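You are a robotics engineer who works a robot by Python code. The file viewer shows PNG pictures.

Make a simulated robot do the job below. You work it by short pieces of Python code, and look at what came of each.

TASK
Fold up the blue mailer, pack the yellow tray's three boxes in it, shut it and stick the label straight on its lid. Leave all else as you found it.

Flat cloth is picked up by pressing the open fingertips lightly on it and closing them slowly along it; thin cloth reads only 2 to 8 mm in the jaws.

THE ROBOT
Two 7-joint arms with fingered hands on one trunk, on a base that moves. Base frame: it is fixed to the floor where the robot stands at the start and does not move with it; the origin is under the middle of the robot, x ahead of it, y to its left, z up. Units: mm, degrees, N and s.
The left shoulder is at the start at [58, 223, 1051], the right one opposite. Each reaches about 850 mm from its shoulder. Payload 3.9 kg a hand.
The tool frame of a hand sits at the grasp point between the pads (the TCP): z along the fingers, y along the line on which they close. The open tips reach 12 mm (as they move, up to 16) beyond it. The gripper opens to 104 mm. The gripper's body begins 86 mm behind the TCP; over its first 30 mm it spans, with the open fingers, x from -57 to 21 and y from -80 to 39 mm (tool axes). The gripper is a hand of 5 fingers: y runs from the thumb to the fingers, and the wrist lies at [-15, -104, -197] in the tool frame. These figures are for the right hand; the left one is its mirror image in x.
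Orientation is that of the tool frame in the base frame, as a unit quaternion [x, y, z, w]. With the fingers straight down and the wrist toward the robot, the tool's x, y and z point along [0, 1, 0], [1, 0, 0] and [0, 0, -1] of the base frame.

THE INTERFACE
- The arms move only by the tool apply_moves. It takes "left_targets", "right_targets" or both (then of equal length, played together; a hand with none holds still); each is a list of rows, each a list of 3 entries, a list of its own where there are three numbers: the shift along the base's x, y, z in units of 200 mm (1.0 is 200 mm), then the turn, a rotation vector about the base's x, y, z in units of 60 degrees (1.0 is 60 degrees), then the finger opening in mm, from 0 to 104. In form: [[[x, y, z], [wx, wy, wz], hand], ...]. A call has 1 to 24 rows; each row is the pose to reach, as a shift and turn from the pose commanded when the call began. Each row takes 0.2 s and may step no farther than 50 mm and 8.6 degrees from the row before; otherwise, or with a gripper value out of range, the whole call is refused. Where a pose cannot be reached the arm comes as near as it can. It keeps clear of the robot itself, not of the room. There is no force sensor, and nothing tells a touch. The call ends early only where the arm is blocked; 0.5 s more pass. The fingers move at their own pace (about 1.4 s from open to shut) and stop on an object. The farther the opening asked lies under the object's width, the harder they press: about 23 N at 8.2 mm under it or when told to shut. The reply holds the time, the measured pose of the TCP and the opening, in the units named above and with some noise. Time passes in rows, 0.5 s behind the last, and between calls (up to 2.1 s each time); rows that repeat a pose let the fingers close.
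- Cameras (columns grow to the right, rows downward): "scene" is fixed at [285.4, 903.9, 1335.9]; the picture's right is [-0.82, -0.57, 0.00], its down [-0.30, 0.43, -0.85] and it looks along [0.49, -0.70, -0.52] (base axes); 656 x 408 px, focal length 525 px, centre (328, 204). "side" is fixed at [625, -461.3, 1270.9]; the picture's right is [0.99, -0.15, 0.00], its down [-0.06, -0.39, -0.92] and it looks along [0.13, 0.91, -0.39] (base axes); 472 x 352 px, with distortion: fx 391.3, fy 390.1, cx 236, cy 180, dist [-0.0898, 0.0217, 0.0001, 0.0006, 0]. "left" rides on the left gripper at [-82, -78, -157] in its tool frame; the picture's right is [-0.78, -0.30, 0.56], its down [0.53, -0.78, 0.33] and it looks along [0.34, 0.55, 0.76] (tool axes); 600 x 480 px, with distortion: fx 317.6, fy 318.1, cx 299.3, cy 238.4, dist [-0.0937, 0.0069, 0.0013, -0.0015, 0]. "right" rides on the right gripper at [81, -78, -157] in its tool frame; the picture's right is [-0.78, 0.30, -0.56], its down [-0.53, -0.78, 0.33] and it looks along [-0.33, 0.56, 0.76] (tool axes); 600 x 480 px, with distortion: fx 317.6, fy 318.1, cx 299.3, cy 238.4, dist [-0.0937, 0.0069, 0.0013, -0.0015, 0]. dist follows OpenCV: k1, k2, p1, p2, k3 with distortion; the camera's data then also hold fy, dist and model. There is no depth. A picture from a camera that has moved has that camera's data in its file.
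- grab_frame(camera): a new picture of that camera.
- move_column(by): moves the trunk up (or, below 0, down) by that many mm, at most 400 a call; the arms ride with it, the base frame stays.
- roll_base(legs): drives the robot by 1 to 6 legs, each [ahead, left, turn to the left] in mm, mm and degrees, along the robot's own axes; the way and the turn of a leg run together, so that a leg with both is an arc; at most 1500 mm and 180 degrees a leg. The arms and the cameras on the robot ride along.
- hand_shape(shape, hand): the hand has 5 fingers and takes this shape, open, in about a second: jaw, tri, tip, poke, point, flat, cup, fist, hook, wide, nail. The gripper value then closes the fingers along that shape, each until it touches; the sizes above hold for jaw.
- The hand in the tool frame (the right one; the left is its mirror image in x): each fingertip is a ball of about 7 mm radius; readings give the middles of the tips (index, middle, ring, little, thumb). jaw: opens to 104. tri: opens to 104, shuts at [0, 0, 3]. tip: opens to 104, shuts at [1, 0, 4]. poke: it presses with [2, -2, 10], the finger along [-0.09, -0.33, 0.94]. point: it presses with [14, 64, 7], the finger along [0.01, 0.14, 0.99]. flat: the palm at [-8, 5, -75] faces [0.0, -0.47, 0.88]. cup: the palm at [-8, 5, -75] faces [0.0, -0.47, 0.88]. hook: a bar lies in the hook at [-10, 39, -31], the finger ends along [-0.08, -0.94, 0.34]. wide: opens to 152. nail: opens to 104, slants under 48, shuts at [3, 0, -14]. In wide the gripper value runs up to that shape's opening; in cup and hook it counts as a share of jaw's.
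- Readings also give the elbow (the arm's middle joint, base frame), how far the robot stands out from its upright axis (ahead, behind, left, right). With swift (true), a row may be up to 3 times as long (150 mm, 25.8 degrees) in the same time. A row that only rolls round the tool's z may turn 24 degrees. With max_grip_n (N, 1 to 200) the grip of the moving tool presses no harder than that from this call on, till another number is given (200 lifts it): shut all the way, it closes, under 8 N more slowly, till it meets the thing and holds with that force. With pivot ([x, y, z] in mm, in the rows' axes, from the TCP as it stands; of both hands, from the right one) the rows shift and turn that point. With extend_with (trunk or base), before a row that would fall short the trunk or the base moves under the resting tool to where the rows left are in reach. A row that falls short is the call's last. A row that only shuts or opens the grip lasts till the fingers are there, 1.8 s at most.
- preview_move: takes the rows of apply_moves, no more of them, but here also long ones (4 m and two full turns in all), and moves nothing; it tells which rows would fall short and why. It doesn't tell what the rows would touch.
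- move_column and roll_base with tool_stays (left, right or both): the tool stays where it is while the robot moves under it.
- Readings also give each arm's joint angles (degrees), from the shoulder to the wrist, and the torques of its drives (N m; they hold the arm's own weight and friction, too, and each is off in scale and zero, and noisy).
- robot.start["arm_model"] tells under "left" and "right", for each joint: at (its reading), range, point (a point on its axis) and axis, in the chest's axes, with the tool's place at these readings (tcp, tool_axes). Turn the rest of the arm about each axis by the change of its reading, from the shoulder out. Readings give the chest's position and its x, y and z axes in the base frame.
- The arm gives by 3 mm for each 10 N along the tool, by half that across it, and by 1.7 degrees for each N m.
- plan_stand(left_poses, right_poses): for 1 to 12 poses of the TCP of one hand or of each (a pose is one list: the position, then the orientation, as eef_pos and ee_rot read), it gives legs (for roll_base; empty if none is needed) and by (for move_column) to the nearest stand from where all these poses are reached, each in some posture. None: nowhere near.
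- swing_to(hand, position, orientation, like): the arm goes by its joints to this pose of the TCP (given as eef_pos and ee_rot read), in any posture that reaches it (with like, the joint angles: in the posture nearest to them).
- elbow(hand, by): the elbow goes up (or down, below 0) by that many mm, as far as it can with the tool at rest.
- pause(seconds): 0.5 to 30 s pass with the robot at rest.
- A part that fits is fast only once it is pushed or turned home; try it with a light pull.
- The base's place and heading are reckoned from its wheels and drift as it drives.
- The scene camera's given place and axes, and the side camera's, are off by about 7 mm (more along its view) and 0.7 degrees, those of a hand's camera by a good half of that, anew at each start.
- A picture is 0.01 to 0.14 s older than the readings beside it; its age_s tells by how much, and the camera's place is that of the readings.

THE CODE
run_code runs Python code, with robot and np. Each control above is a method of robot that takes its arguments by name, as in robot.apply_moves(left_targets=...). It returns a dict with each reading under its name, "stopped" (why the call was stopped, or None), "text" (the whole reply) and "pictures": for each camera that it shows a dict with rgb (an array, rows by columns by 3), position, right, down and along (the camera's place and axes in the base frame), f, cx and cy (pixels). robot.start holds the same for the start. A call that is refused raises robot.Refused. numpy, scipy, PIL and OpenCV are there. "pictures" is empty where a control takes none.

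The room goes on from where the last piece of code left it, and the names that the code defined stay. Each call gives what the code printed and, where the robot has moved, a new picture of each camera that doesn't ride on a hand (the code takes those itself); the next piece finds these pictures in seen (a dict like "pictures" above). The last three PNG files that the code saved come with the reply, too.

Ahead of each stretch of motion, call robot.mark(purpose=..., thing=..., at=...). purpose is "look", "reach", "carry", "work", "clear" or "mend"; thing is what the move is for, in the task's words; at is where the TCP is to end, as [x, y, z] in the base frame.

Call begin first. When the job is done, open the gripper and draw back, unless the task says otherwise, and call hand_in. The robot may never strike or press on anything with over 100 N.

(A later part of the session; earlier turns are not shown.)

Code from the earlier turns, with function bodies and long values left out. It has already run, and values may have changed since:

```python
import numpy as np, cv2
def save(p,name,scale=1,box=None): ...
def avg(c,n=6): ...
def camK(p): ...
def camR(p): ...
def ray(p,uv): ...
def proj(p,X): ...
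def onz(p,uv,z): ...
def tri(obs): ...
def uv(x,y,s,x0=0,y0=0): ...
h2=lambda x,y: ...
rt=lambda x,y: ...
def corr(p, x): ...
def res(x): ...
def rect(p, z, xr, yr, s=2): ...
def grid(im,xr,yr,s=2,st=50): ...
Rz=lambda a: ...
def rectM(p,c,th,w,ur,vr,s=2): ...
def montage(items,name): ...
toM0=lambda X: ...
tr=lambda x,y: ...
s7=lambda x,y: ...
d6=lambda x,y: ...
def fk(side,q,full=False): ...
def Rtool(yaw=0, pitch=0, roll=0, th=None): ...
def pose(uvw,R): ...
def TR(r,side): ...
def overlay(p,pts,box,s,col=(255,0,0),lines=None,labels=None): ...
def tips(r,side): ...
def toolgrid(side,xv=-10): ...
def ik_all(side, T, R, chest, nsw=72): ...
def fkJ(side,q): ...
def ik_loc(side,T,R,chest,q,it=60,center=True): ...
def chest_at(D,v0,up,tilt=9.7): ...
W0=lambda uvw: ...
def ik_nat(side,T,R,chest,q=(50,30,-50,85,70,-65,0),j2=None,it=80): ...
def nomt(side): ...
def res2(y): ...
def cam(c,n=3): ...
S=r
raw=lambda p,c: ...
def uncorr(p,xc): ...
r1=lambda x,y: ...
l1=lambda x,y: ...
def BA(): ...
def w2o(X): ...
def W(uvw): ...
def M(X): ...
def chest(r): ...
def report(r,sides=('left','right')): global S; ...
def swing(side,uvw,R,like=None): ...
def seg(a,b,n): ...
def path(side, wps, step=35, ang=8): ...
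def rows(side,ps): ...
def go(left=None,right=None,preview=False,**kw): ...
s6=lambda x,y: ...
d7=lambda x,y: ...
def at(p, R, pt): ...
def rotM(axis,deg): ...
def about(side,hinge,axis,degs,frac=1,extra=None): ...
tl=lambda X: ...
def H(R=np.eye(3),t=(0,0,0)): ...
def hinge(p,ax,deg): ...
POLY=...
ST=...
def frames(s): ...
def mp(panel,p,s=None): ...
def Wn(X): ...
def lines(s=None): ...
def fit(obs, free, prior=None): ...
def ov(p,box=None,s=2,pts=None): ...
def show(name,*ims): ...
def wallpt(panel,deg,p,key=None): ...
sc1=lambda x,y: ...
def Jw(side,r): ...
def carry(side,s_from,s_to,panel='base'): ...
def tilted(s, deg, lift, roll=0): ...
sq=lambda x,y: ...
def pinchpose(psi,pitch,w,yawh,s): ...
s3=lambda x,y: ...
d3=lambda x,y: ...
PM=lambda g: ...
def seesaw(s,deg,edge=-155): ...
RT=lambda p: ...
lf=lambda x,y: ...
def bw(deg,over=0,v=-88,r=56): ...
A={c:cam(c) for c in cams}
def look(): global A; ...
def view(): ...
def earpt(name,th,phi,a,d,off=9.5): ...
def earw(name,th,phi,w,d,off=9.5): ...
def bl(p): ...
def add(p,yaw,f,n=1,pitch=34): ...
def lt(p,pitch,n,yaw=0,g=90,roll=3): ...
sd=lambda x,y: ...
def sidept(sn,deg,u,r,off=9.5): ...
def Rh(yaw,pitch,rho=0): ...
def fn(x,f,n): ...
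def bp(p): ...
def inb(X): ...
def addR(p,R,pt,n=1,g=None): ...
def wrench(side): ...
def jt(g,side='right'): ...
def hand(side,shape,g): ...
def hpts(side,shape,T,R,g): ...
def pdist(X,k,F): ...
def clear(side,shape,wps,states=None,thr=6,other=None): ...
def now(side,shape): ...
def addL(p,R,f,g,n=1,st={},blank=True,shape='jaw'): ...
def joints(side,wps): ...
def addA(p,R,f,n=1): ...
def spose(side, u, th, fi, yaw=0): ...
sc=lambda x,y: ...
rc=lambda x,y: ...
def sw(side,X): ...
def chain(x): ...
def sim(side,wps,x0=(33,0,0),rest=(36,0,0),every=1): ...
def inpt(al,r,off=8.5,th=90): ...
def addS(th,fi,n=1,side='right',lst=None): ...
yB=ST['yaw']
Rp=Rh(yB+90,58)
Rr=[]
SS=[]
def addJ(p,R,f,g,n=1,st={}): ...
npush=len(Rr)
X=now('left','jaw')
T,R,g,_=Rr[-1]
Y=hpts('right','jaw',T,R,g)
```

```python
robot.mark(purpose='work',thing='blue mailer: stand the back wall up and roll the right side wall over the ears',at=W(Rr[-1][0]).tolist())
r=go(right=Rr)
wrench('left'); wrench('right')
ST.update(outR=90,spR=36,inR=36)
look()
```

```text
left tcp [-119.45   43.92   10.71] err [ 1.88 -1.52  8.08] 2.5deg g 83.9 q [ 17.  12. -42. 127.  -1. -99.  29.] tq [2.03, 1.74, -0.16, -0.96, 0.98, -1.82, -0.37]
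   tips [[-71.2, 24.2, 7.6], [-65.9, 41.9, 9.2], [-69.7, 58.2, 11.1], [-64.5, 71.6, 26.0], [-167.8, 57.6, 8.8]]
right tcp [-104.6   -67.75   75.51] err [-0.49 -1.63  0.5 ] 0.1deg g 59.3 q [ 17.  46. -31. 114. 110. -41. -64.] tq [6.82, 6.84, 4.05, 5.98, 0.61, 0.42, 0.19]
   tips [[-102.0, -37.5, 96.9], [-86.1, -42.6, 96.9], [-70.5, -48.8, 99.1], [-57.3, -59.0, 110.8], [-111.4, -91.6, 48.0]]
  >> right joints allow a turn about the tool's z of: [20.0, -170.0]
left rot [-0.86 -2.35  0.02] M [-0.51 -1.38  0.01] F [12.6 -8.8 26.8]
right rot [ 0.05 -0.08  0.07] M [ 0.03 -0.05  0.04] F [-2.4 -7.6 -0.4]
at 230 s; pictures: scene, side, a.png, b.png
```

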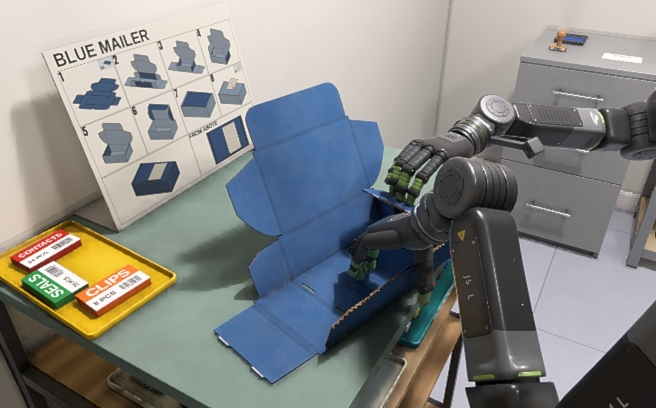

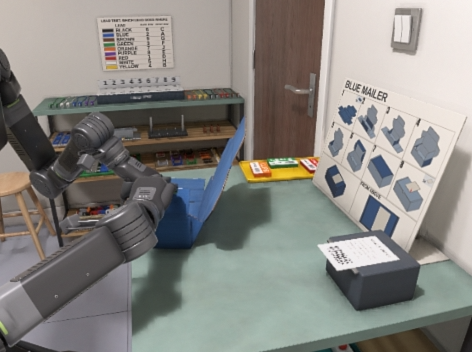

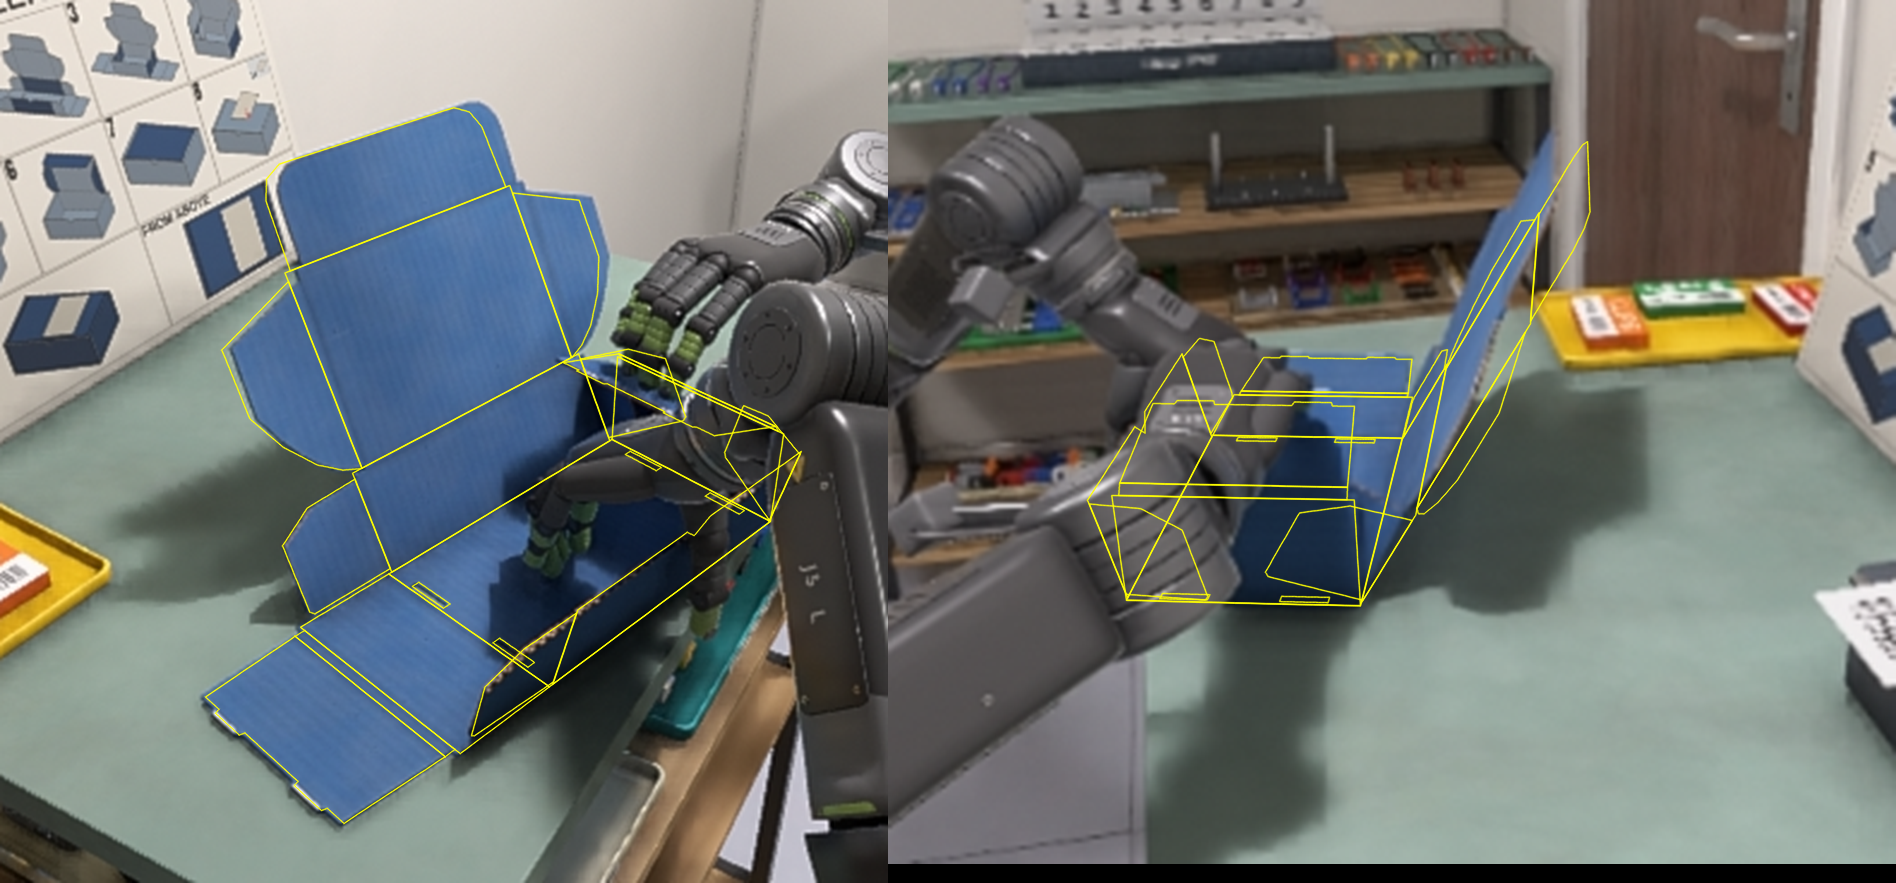

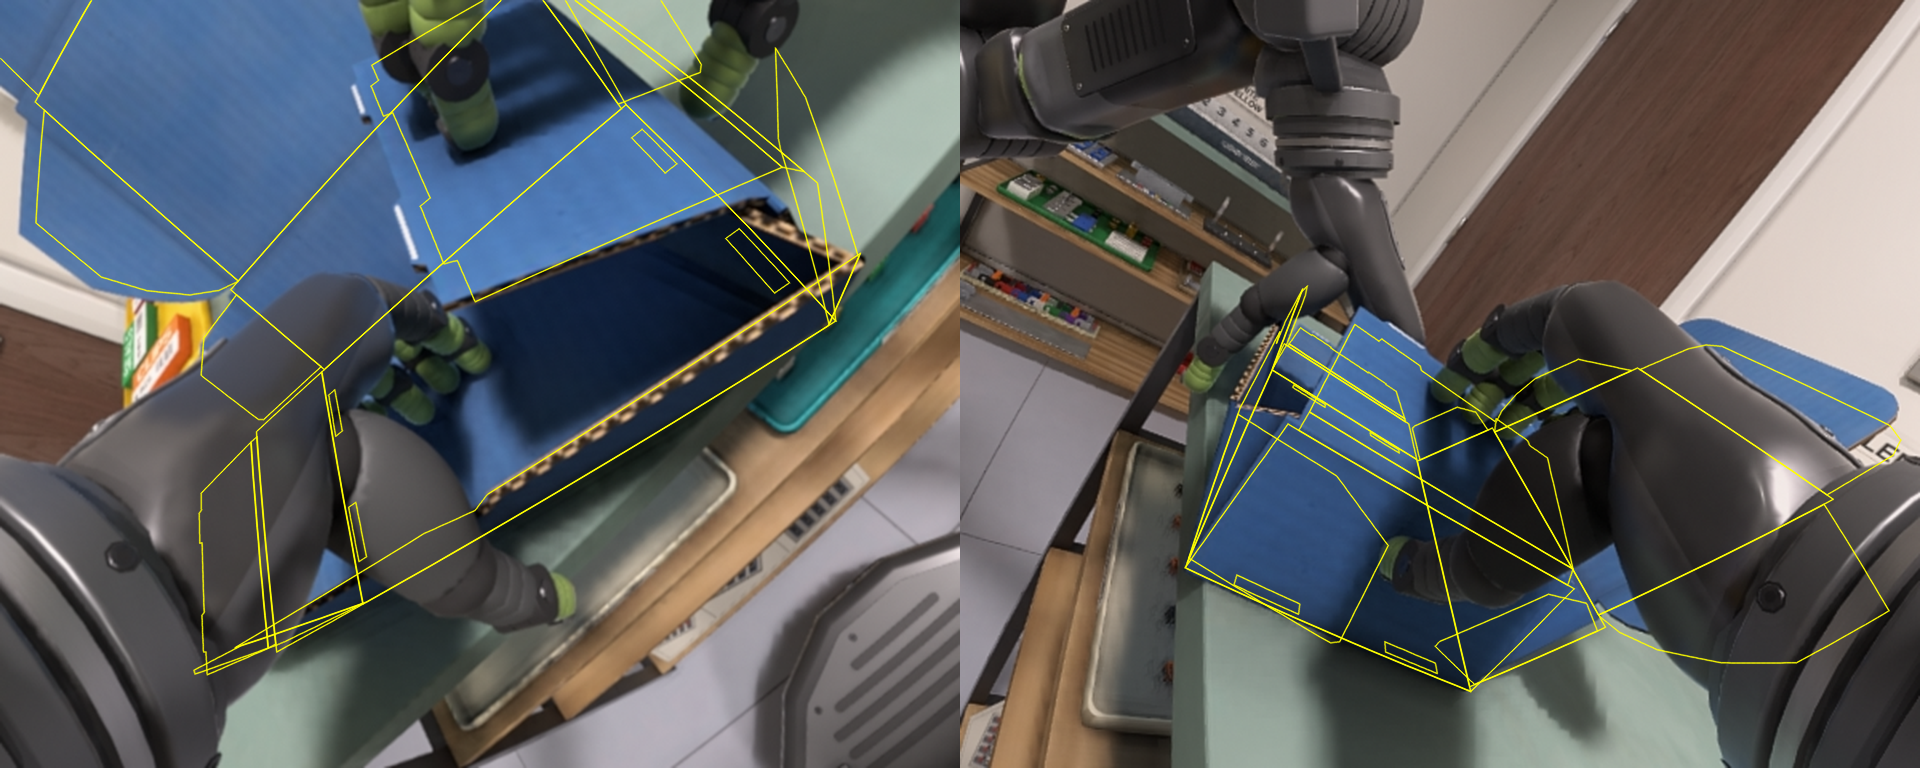

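```python
save(A['left'],'l.png',4,(180,0,600,260))
save(A['right'],'r.png',4,(100,150,460,450))
save(A['scene'],'s.png',8,(300,130,460,280))
```

```text
at 230 s; pictures: l.png, r.png, s.png
```

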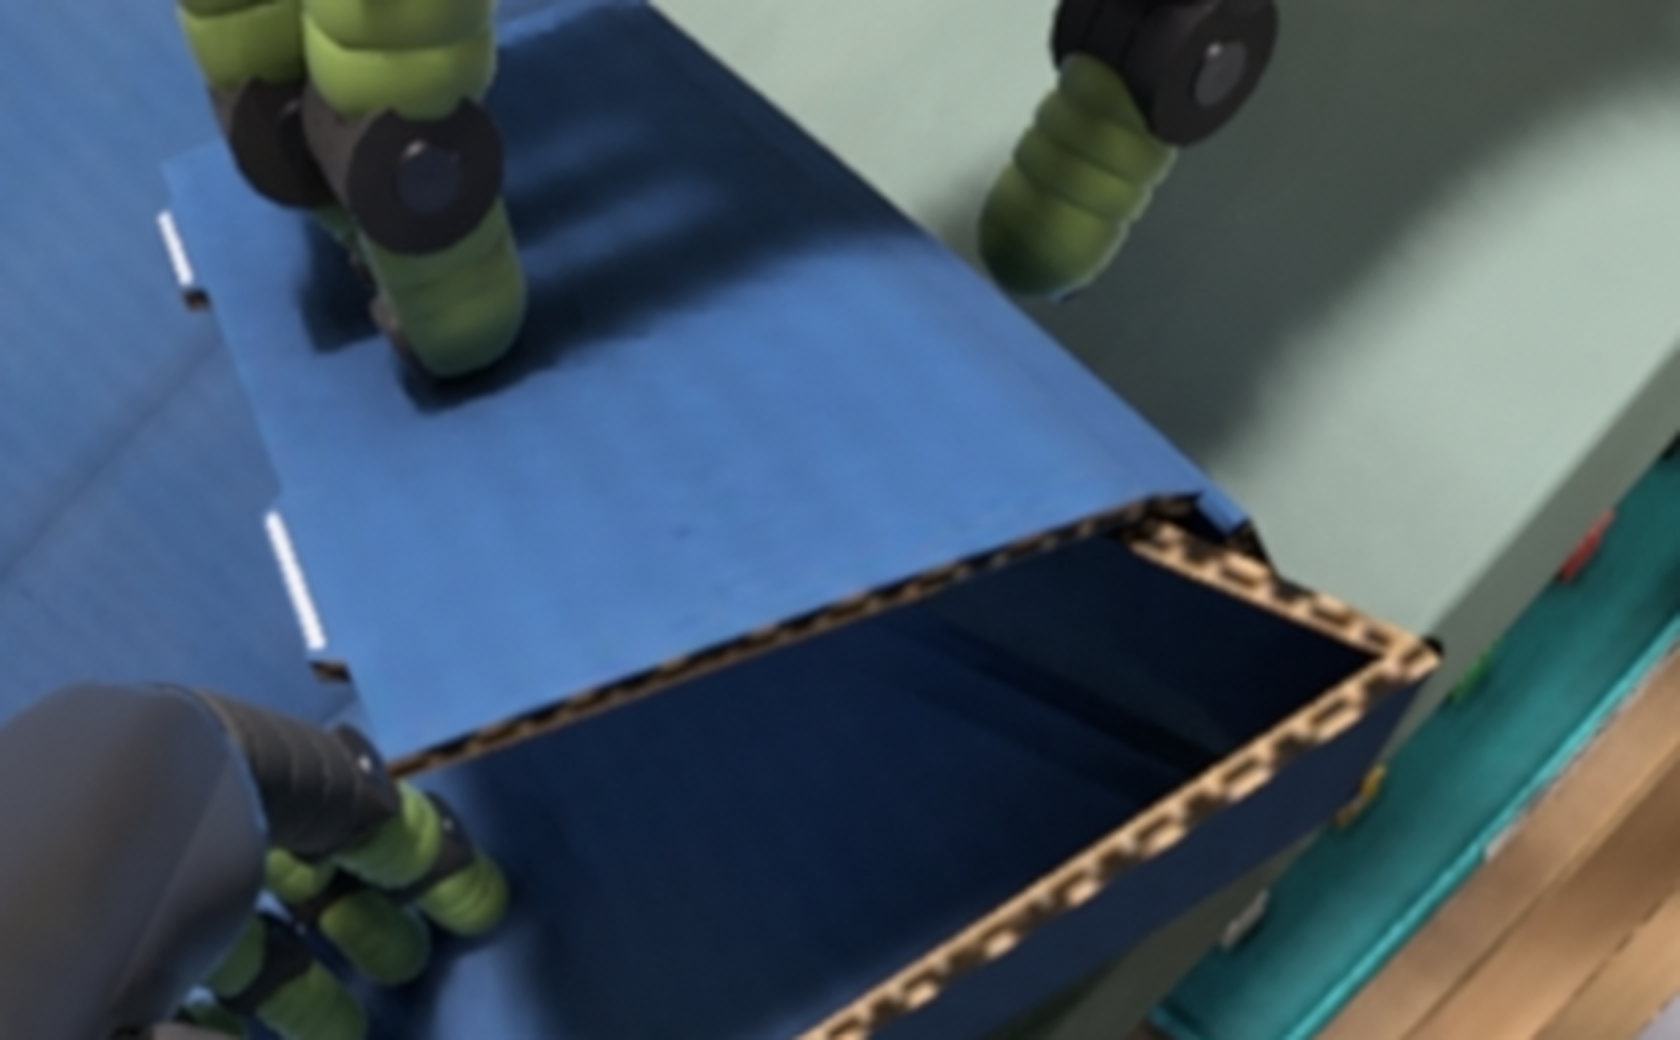

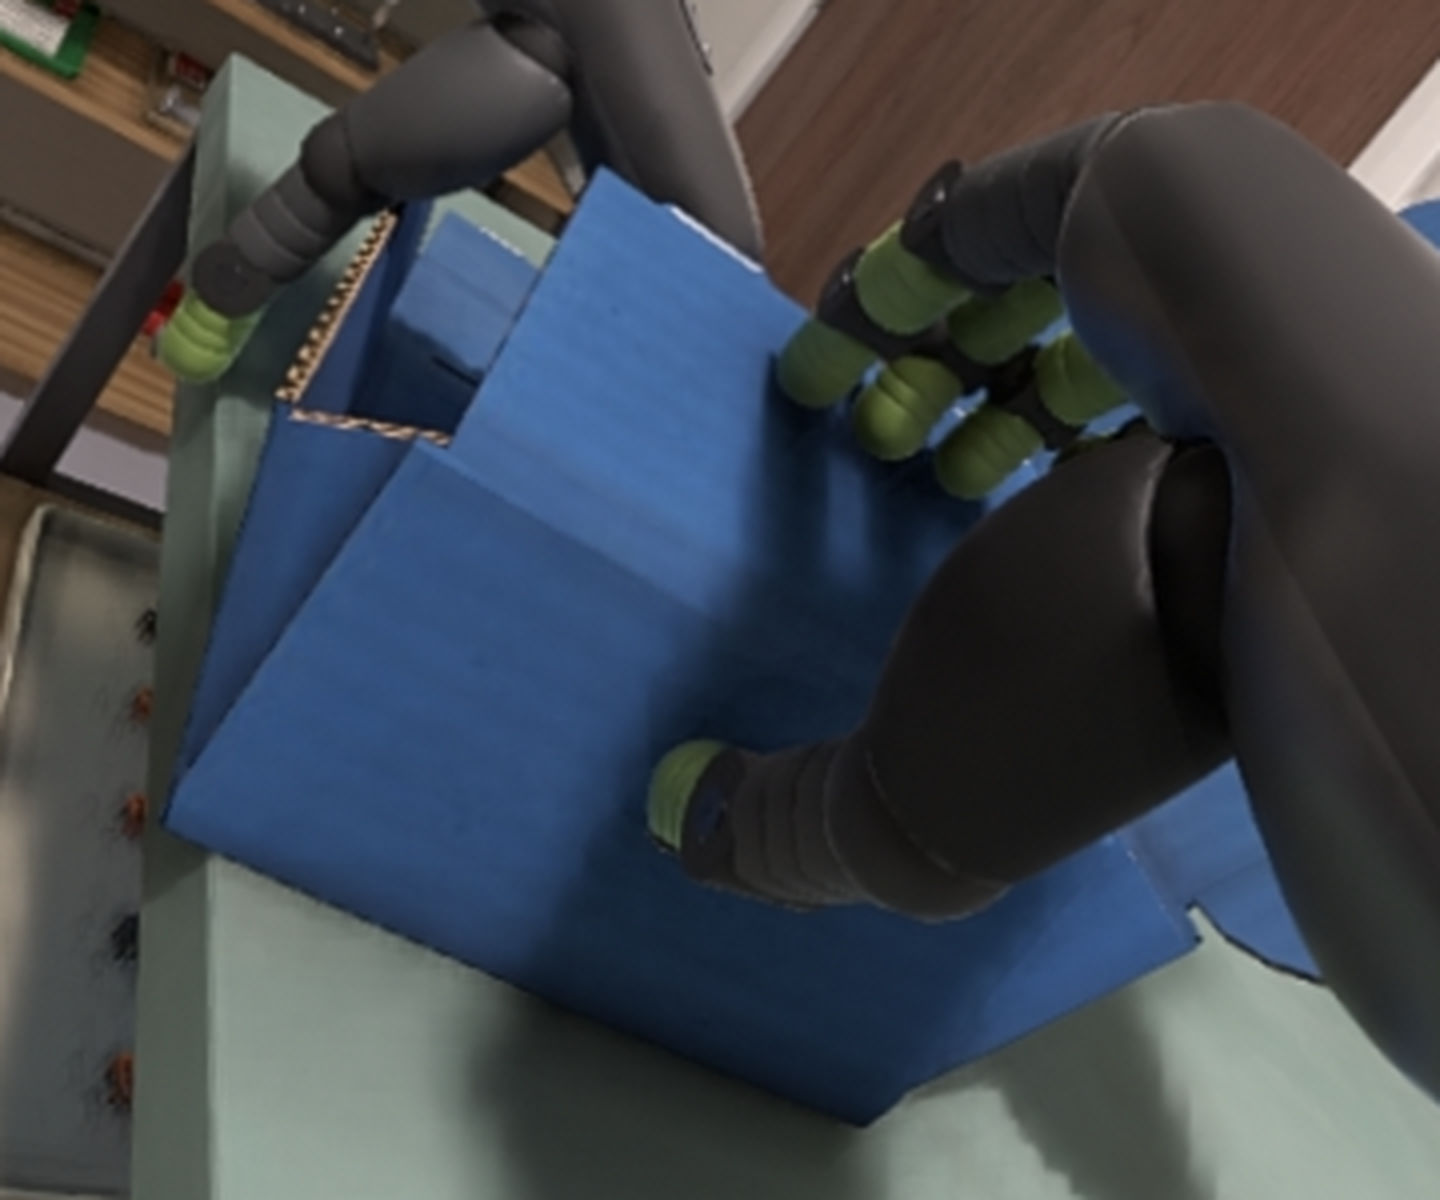

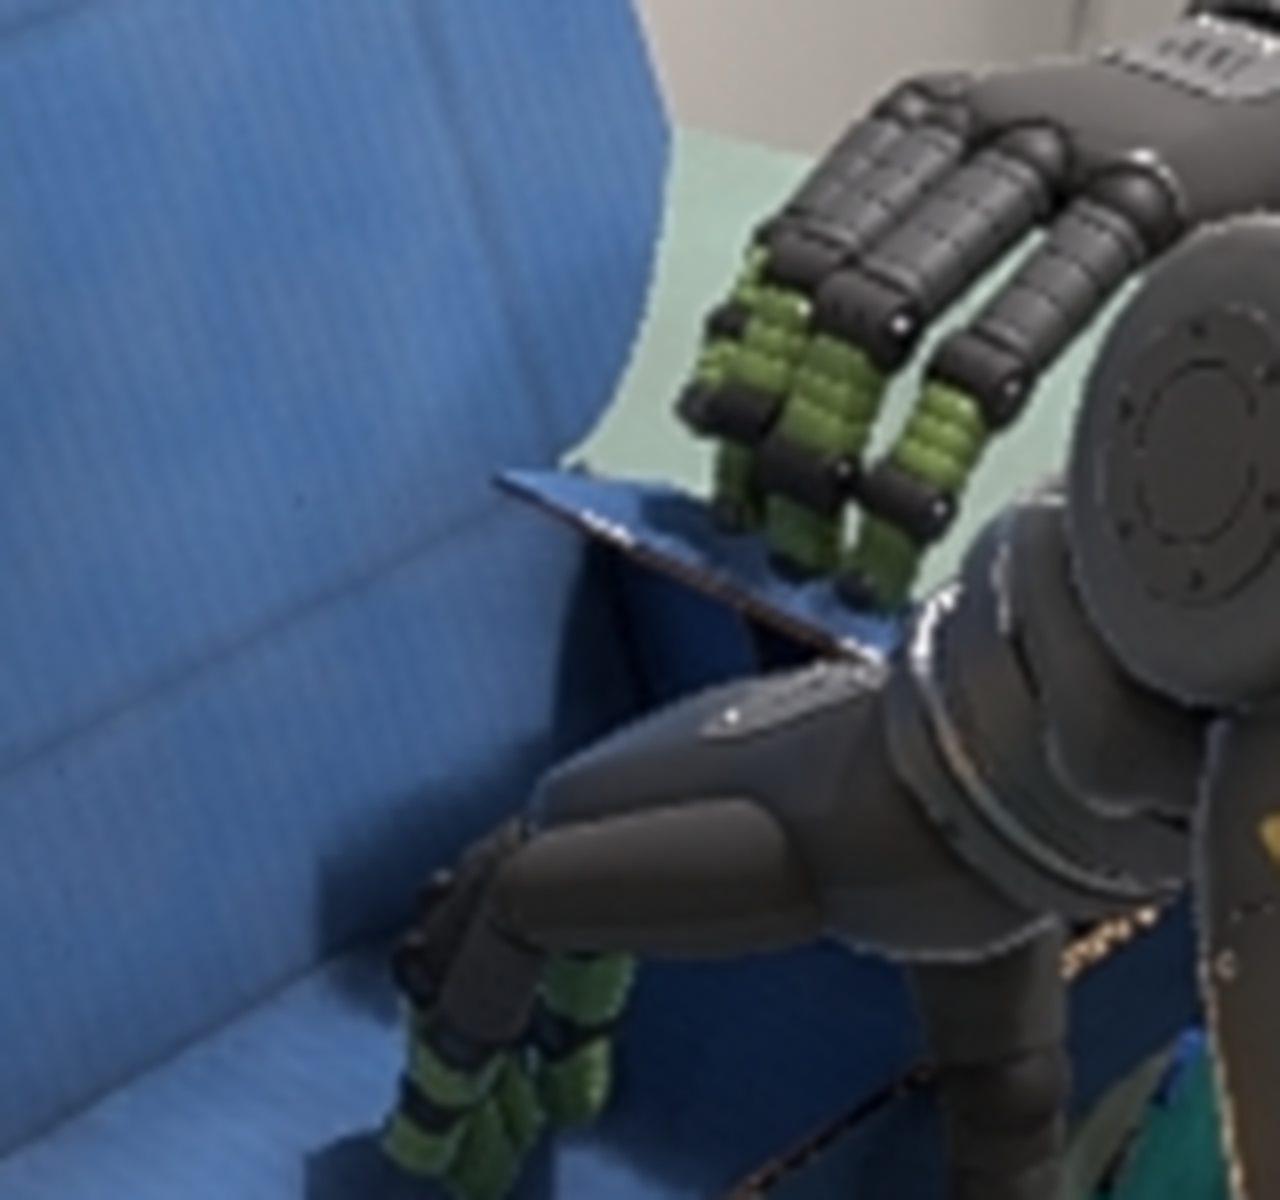

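```python
l4=lambda x,y:np.array(uv(x,y,4,180,0)); r4=lambda x,y:np.array(uv(x,y,4,100,150)); s8=lambda x,y:np.array(uv(x,y,8,300,130))
obs=[(A['left'],l4(388,765),'inR',(-60,-248,-2)),(A['left'],l4(163,165),'inR',(60,-248,-2)),(A['left'],l4(1197,490),'inR',(-64,-183,-2)),
(A['right'],r4(603,168),'inR',(-60,-248,-2)),(A['right'],r4(420,440),'outR',(-68,-176,-2)),(A['right'],r4(163,822),'outR',(-68,-107,-2)),(A['right'],r4(865,1127),'outR',(68,-107,-2)),
(A['right'],r4(1198,938),'back',(135.5,-104.5,-2)),(A['right'],r4(278,400),'front',(-134,-104.5,-2)),(A['left'],l4(1440,660),'front',(-134,-104.5,-2)),(A['scene'],s8(495,478),'inR',(60,-248,-1))]
fit(obs,['u','v','yaw','outR','spR','inR','front','back'])
ST.update(earRF=88,earRB=88)
print(inb(M(tips(S,'right'))).round(1)); print(sw('right',M(tips(S,'right'))).round(1)); print(chain((ST['outR'],ST['spR'],ST['inR'])).round(1))
view()
```

```text
{'u': -74.0, 'v': 19.9, 'yaw': -15.2, 'outR': 93.2, 'spR': 62.2, 'inR': -0.2, 'front': 77.5, 'back': 66.5} res [[1.4, 0.1], [-1.5, -1.2], [-4.7, -0.5], [-1.3, 1.1], [-1.7, 1.2], [-2.8, -0.9], [1.5, -0.4], [-0.5, 0.2], [1.5, 1.7], [0.4, 0.9], [1.8, -0.1]]
[[ -12.   -62.8   96.9]
 [   4.7  -63.5   96.9]
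 [  21.4  -65.4   99.1]
 [  36.8  -71.8  110.8]
 [  -6.8 -117.5   48. ]]
[[ 44.2  97.9]
 [ 43.5  97.9]
 [ 41.6 100.1]
 [ 35.2 111.8]
 [-10.5  49. ]]
[[ 0.   0. ]
 [ 3.8 68.9]
 [10.2 71.8]
 [70.1 99.5]]
at 230 s; pictures: a.png, b.png
```

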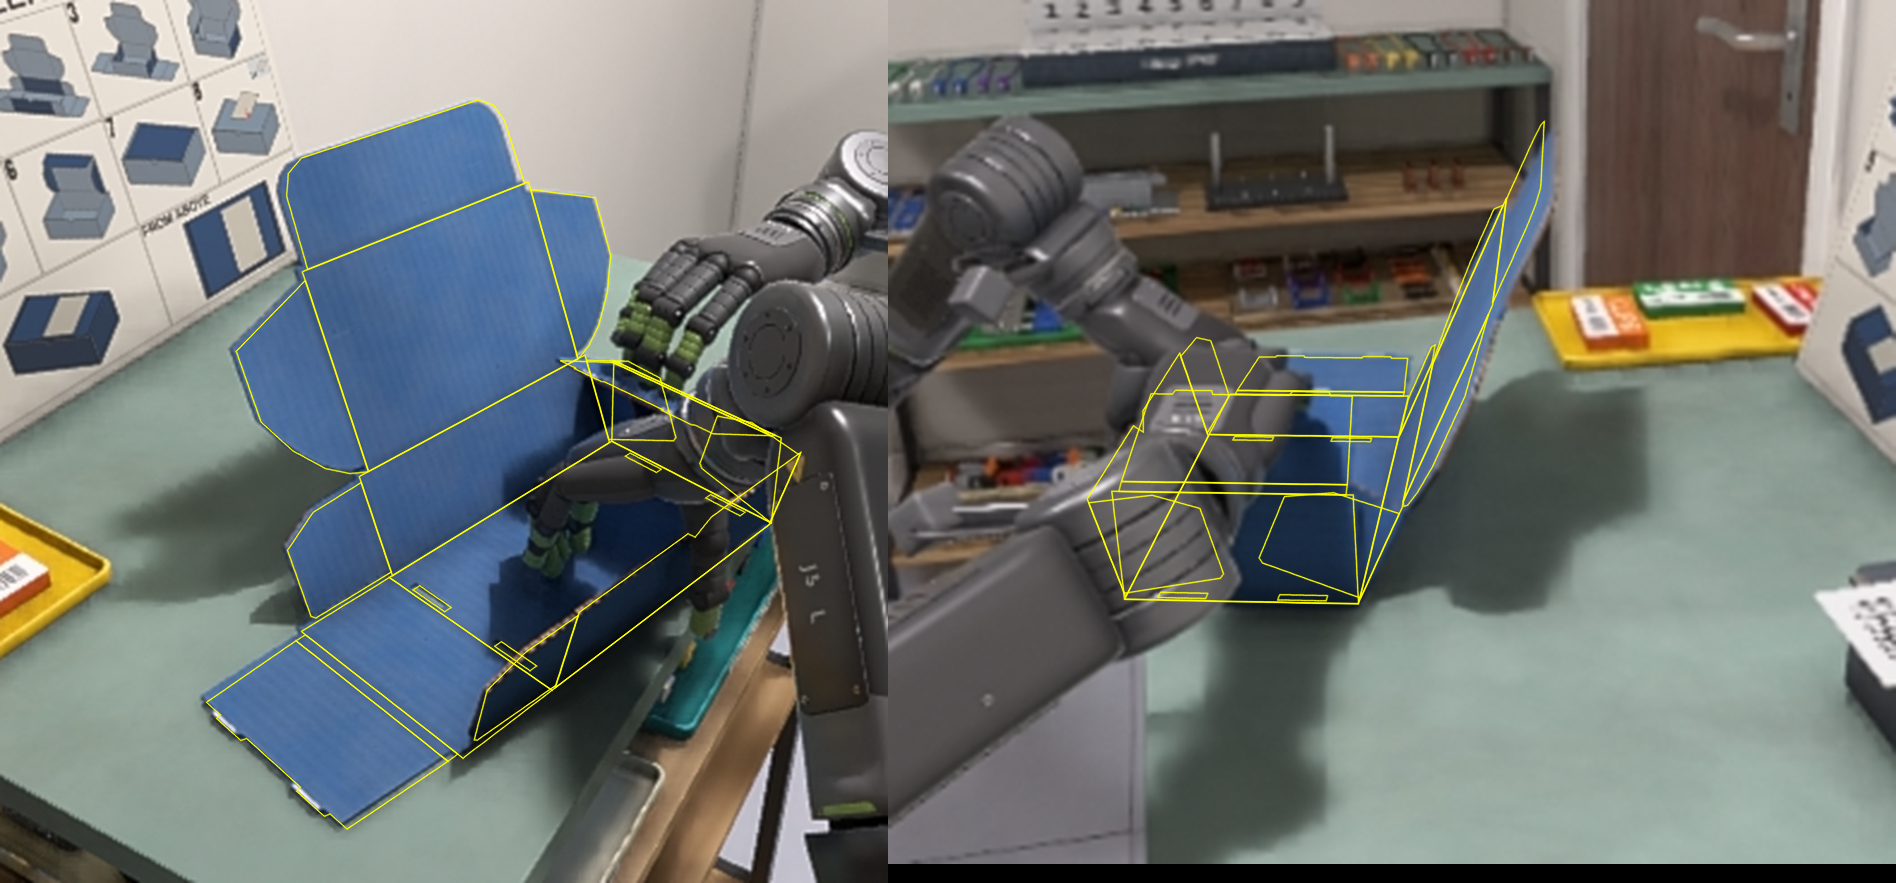

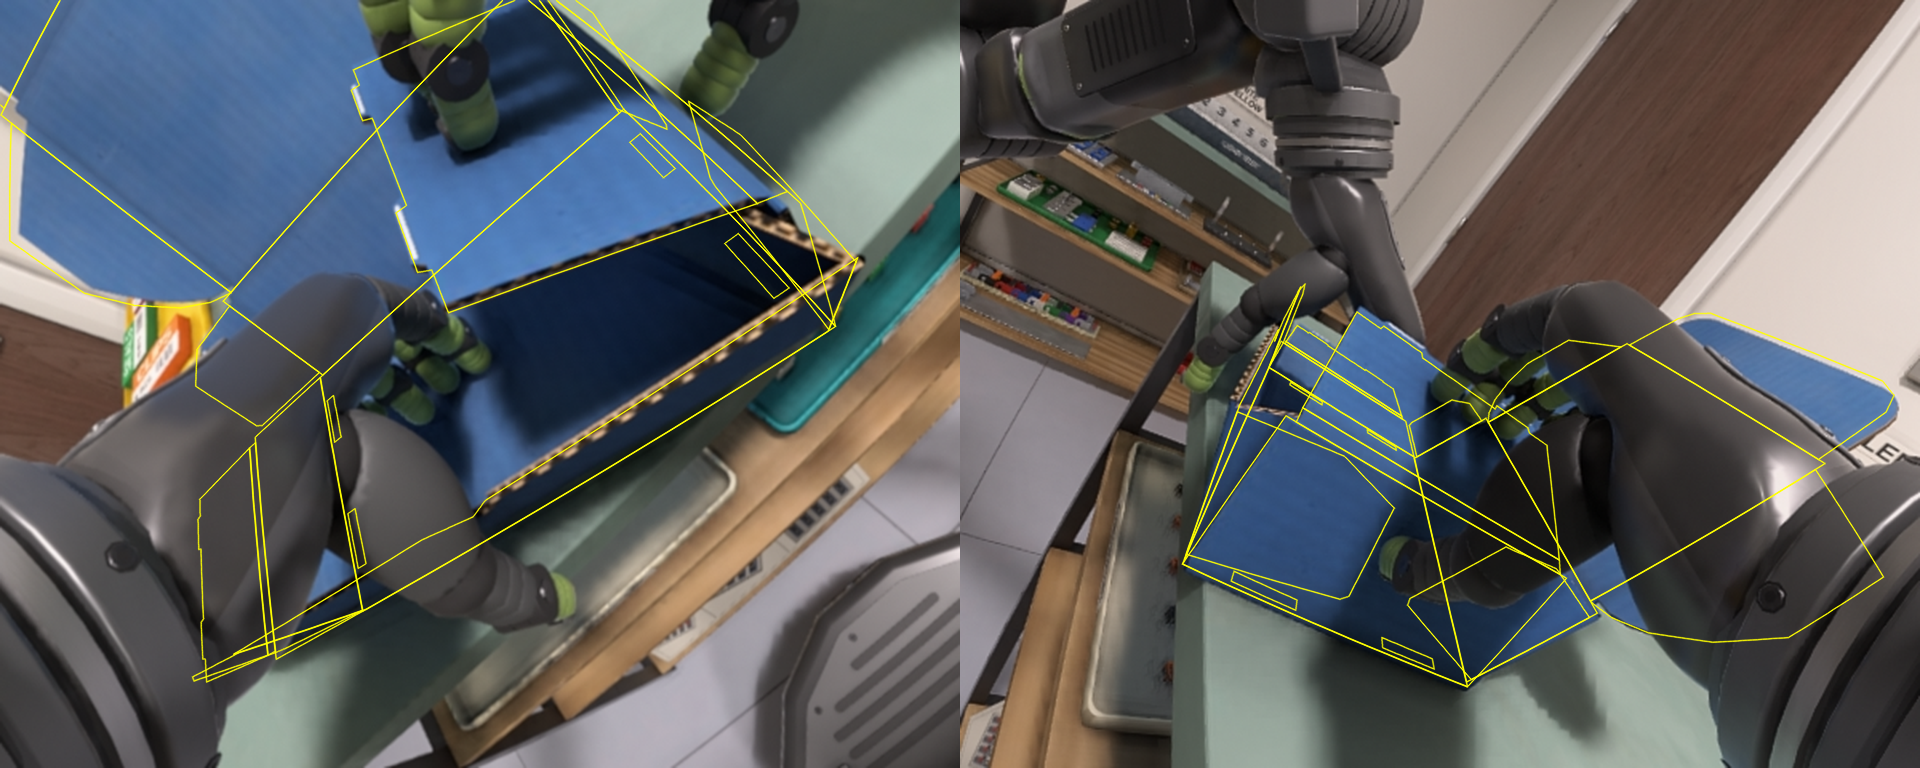

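```python
Rr=[]
for al,r_,wt in [(95,50,43),(120,50,37),(145,48,32),(163,46,28)]: addS((-8.5,wt),inpt(al,r_))
addS((-7.5,27),(17.5,26),2)
for w in Rr: print(np.round(w[0],1), round(w[2],1), w[3], sw('right',hpts('right','jaw',w[0],w[1],w[2])[0][:1]).round())
go(right=Rr,preview=True)
joints('right',Rr)
clear('right','jaw',Rr,[dict(outR=90,spR=90,inR=a-90) for a in (95,120,145,163,178)],thr=12,other=now('left','jaw'))
sim('right',Rr,x0=(93,62,0),rest=(37,31,0))
```

```text
[-103.9  -59.5   63. ] 57.6 1 [[  9. 144.]]
[-104.   -59.9   48.7] 49.4 1 [[ 26. 131.]]
[-105.4  -65.3   37.2] 34.8 1 [[ 36. 118.]]
[-107.   -71.1   31.2] 22.0 1 [[ 36. 110.]]
[-108.3  -75.9   30. ] 10.0 2 [[ 32. 108.]]
9 rows: every row is in reach
right fingertips at the last pose, as now bent (base frame): [[566.0, 276.0, 849.0], [582.0, 272.0, 849.0], [599.0, 269.0, 852.0], [614.0, 269.0, 865.0], [558.0, 202.0, 849.0]]
0 [17, 41, -27, 115, 94, -49, -50] 0.0 [-385. -430.  103.]
1 [22, 41, -32, 117, 86, -51, -41] 0.0 [-365. -431.  112.]
2 [28, 43, -38, 117, 81, -53, -34] 0.0 [-345. -437.  128.]
3 [35, 44, -46, 117, 77, -54, -26] 0.0 [-322. -441.  147.]
4 [42, 45, -53, 117, 74, -56, -21] 0.0 [-303. -444.  165.]
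5 [48, 45, -60, 117, 72, -58, -16] 0.0 [-284. -442.  182.]
6 [53, 45, -65, 116, 72, -60, -13] 0.0 [-271. -441.  195.]
7 [54, 45, -66, 116, 72, -60, -13] 0.0 [-270. -443.  199.]
8 [54, 45, -67, 116, 72, -60, -13] 0.0 [-270. -444.  202.]
0 wp 0 {'earRF': (2.7, 't2'), 'outR': (-0.0, 't2')}
1 wp 0 {'earRF': (1.2, 't2'), 'outR': (-1.0, 't2'), 'inR': (3.1, 'm2')}
2 wp 1 {'earRF': (1.1, 't2'), 'outR': (-0.8, 't2'), 'inR': (11.7, 'm2')}
3 wp 1 {'earRF': (0.5, 't2'), 'outR': (-1.0, 't2'), 'inR': (1.2, 'm2'), 'spR': (11.4, 't2')}
4 wp 2 {'earRF': (0.4, 't2'), 'outR': (-0.9, 't2'), 'spR': (10.6, 't2'), 'inR': (10.2, 'm2')}
5 wp 2 {'earRF': (0.0, 't2'), 'outR': (-1.0, 't2'), 'spR': (9.1, 't2'), 'inR': (-0.1, 'm2')}
6 wp 3 {'earRF': (-0.3, 't2'), 'outR': (-1.0, 't2'), 'spR': (9.2, 't2'), 'inR': (-0.5, 'm2')}
7 wp 4 {'earRF': (-0.8, 't2'), 'outR': (-1.5, 't2'), 'spR': (9.4, 't2'), 'inR': (5.5, 'm2')}
8 wp 4 {'earRF': (-1.3, 't2'), 'outR': (-2.0, 't2'), 'spR': (9.8, 't2'), 'inR': (0.0, 'm2'), 'earRB': (11.0, 'r2')}
0 g58 out 88 alpha 84 [('out', 't2', np.float64(2.8), [-9.0, 46.0]), ('in', 'm2', np.float64(1.1), [51.0, 88.0])]
1 g57 out 89 alpha 94 [('out', 't2', np.float64(3.1), [-9.0, 44.0]), ('in', 'm2', np.float64(1.2), [56.0, 78.0])]
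2 g53 out 89 alpha 107 [('out', 't2', np.float64(3.5), [-9.0, 41.0]), ('in', 'm2', np.float64(1.5), [55.0, 66.0])]
3 g49 out 89 alpha 119 [('out', 't2', np.float64(4.2), [-8.0, 38.0]), ('in', 'm2', np.float64(1.7), [54.0, 55.0])]
4 g42 out 89 alpha 132 [('out', 't2', np.float64(5.1), [-9.0, 36.0]), ('in', 'm2', np.float64(2.0), [48.0, 45.0])]
5 g34 out 89 alpha 144 [('out', 't2', np.float64(6.1), [-9.0, 33.0]), ('in', 'm2', np.float64(2.1), [41.0, 37.0])]
6 g22 out 88 alpha 161 [('out', 't2', np.float64(8.0), [-8.0, 29.0]), ('in', 'm2', np.float64(2.5), [29.0, 29.0])]
7 g16 out 89 alpha 168 [('out', 't2', np.float64(8.9), [-8.0, 29.0]), ('in', 'm2', np.float64(2.8), [23.0, 28.0])]
8 g10 out 90 alpha 176 [('out', 't2', np.float64(9.9), [-8.0, 28.0]), ('in', 'm2', np.float64(3.1), [18.0, 27.0])]
at 230 s; pictures: scene, side
```

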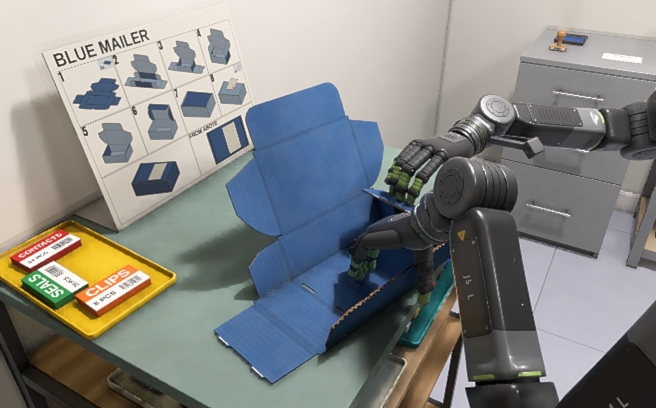

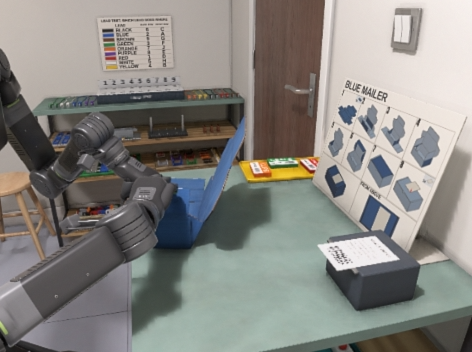

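```python
robot.mark(purpose='work',thing='blue mailer: roll the right inner wall down against the ears',at=W(Rr[-1][0]).tolist())
r=go(right=Rr)
wrench('left'); wrench('right')
print(sw('right',M(tips(S,'right'))).round(1))
ST.update(outR=90,spR=90,inR=86)
look()
save(A['left'],'l.png',4,(280,0,600,260))
```

```text
STOPPED stopped in row 7 (right hand): the arm was blocked; the commanded pose is now the measured one
left tcp [-117.06   44.82   12.11] err [ 4.26 -0.62  9.48] 3.5deg g 83.6 q [ 17.  12. -43. 127.  -2. -98.  29.] tq [7.91, -1.97, 1.86, 4.3, 0.04, 0.29, -0.23]
   tips [[-71.4, 27.1, 7.4], [-64.6, 43.2, 10.1], [-67.4, 59.3, 13.5], [-62.5, 72.7, 28.4], [-165.4, 58.3, 9.3]]
right tcp [-100.45  -56.77   76.01] err [ 7.88 19.15 46.06] 16.7deg g 41.6 q [ 39.  46. -47. 120.  78. -55. -23.] tq [7.42, 5.82, 2.09, 2.8, -0.58, -0.47, -0.04]
   tips [[-98.5, -27.4, 80.4], [-82.4, -30.9, 81.4], [-66.7, -40.6, 82.2], [-53.4, -46.5, 95.1], [-107.5, -79.0, 66.0]]
  >> right joints allow a turn about the tool's z of: [100.0, -180.0]
  >> stopped in row 7 (right hand): the arm was blocked; the commanded pose is now the measured one
left rot [-0.81 -3.43  0.23] M [-0.47 -2.02  0.14] F [29.1 -2.5 31.9]
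right rot [15.92 -5.13 -0.14] M [ 9.37 -3.02 -0.08] F [ 63.9 162.8 185.7]
[[54.9 81.4]
 [55.7 82.4]
 [50.5 83.2]
 [48.3 96.1]
 [ 2.8 67. ]]
at 232 s; pictures: scene, side, a.png, b.png, l.png
```

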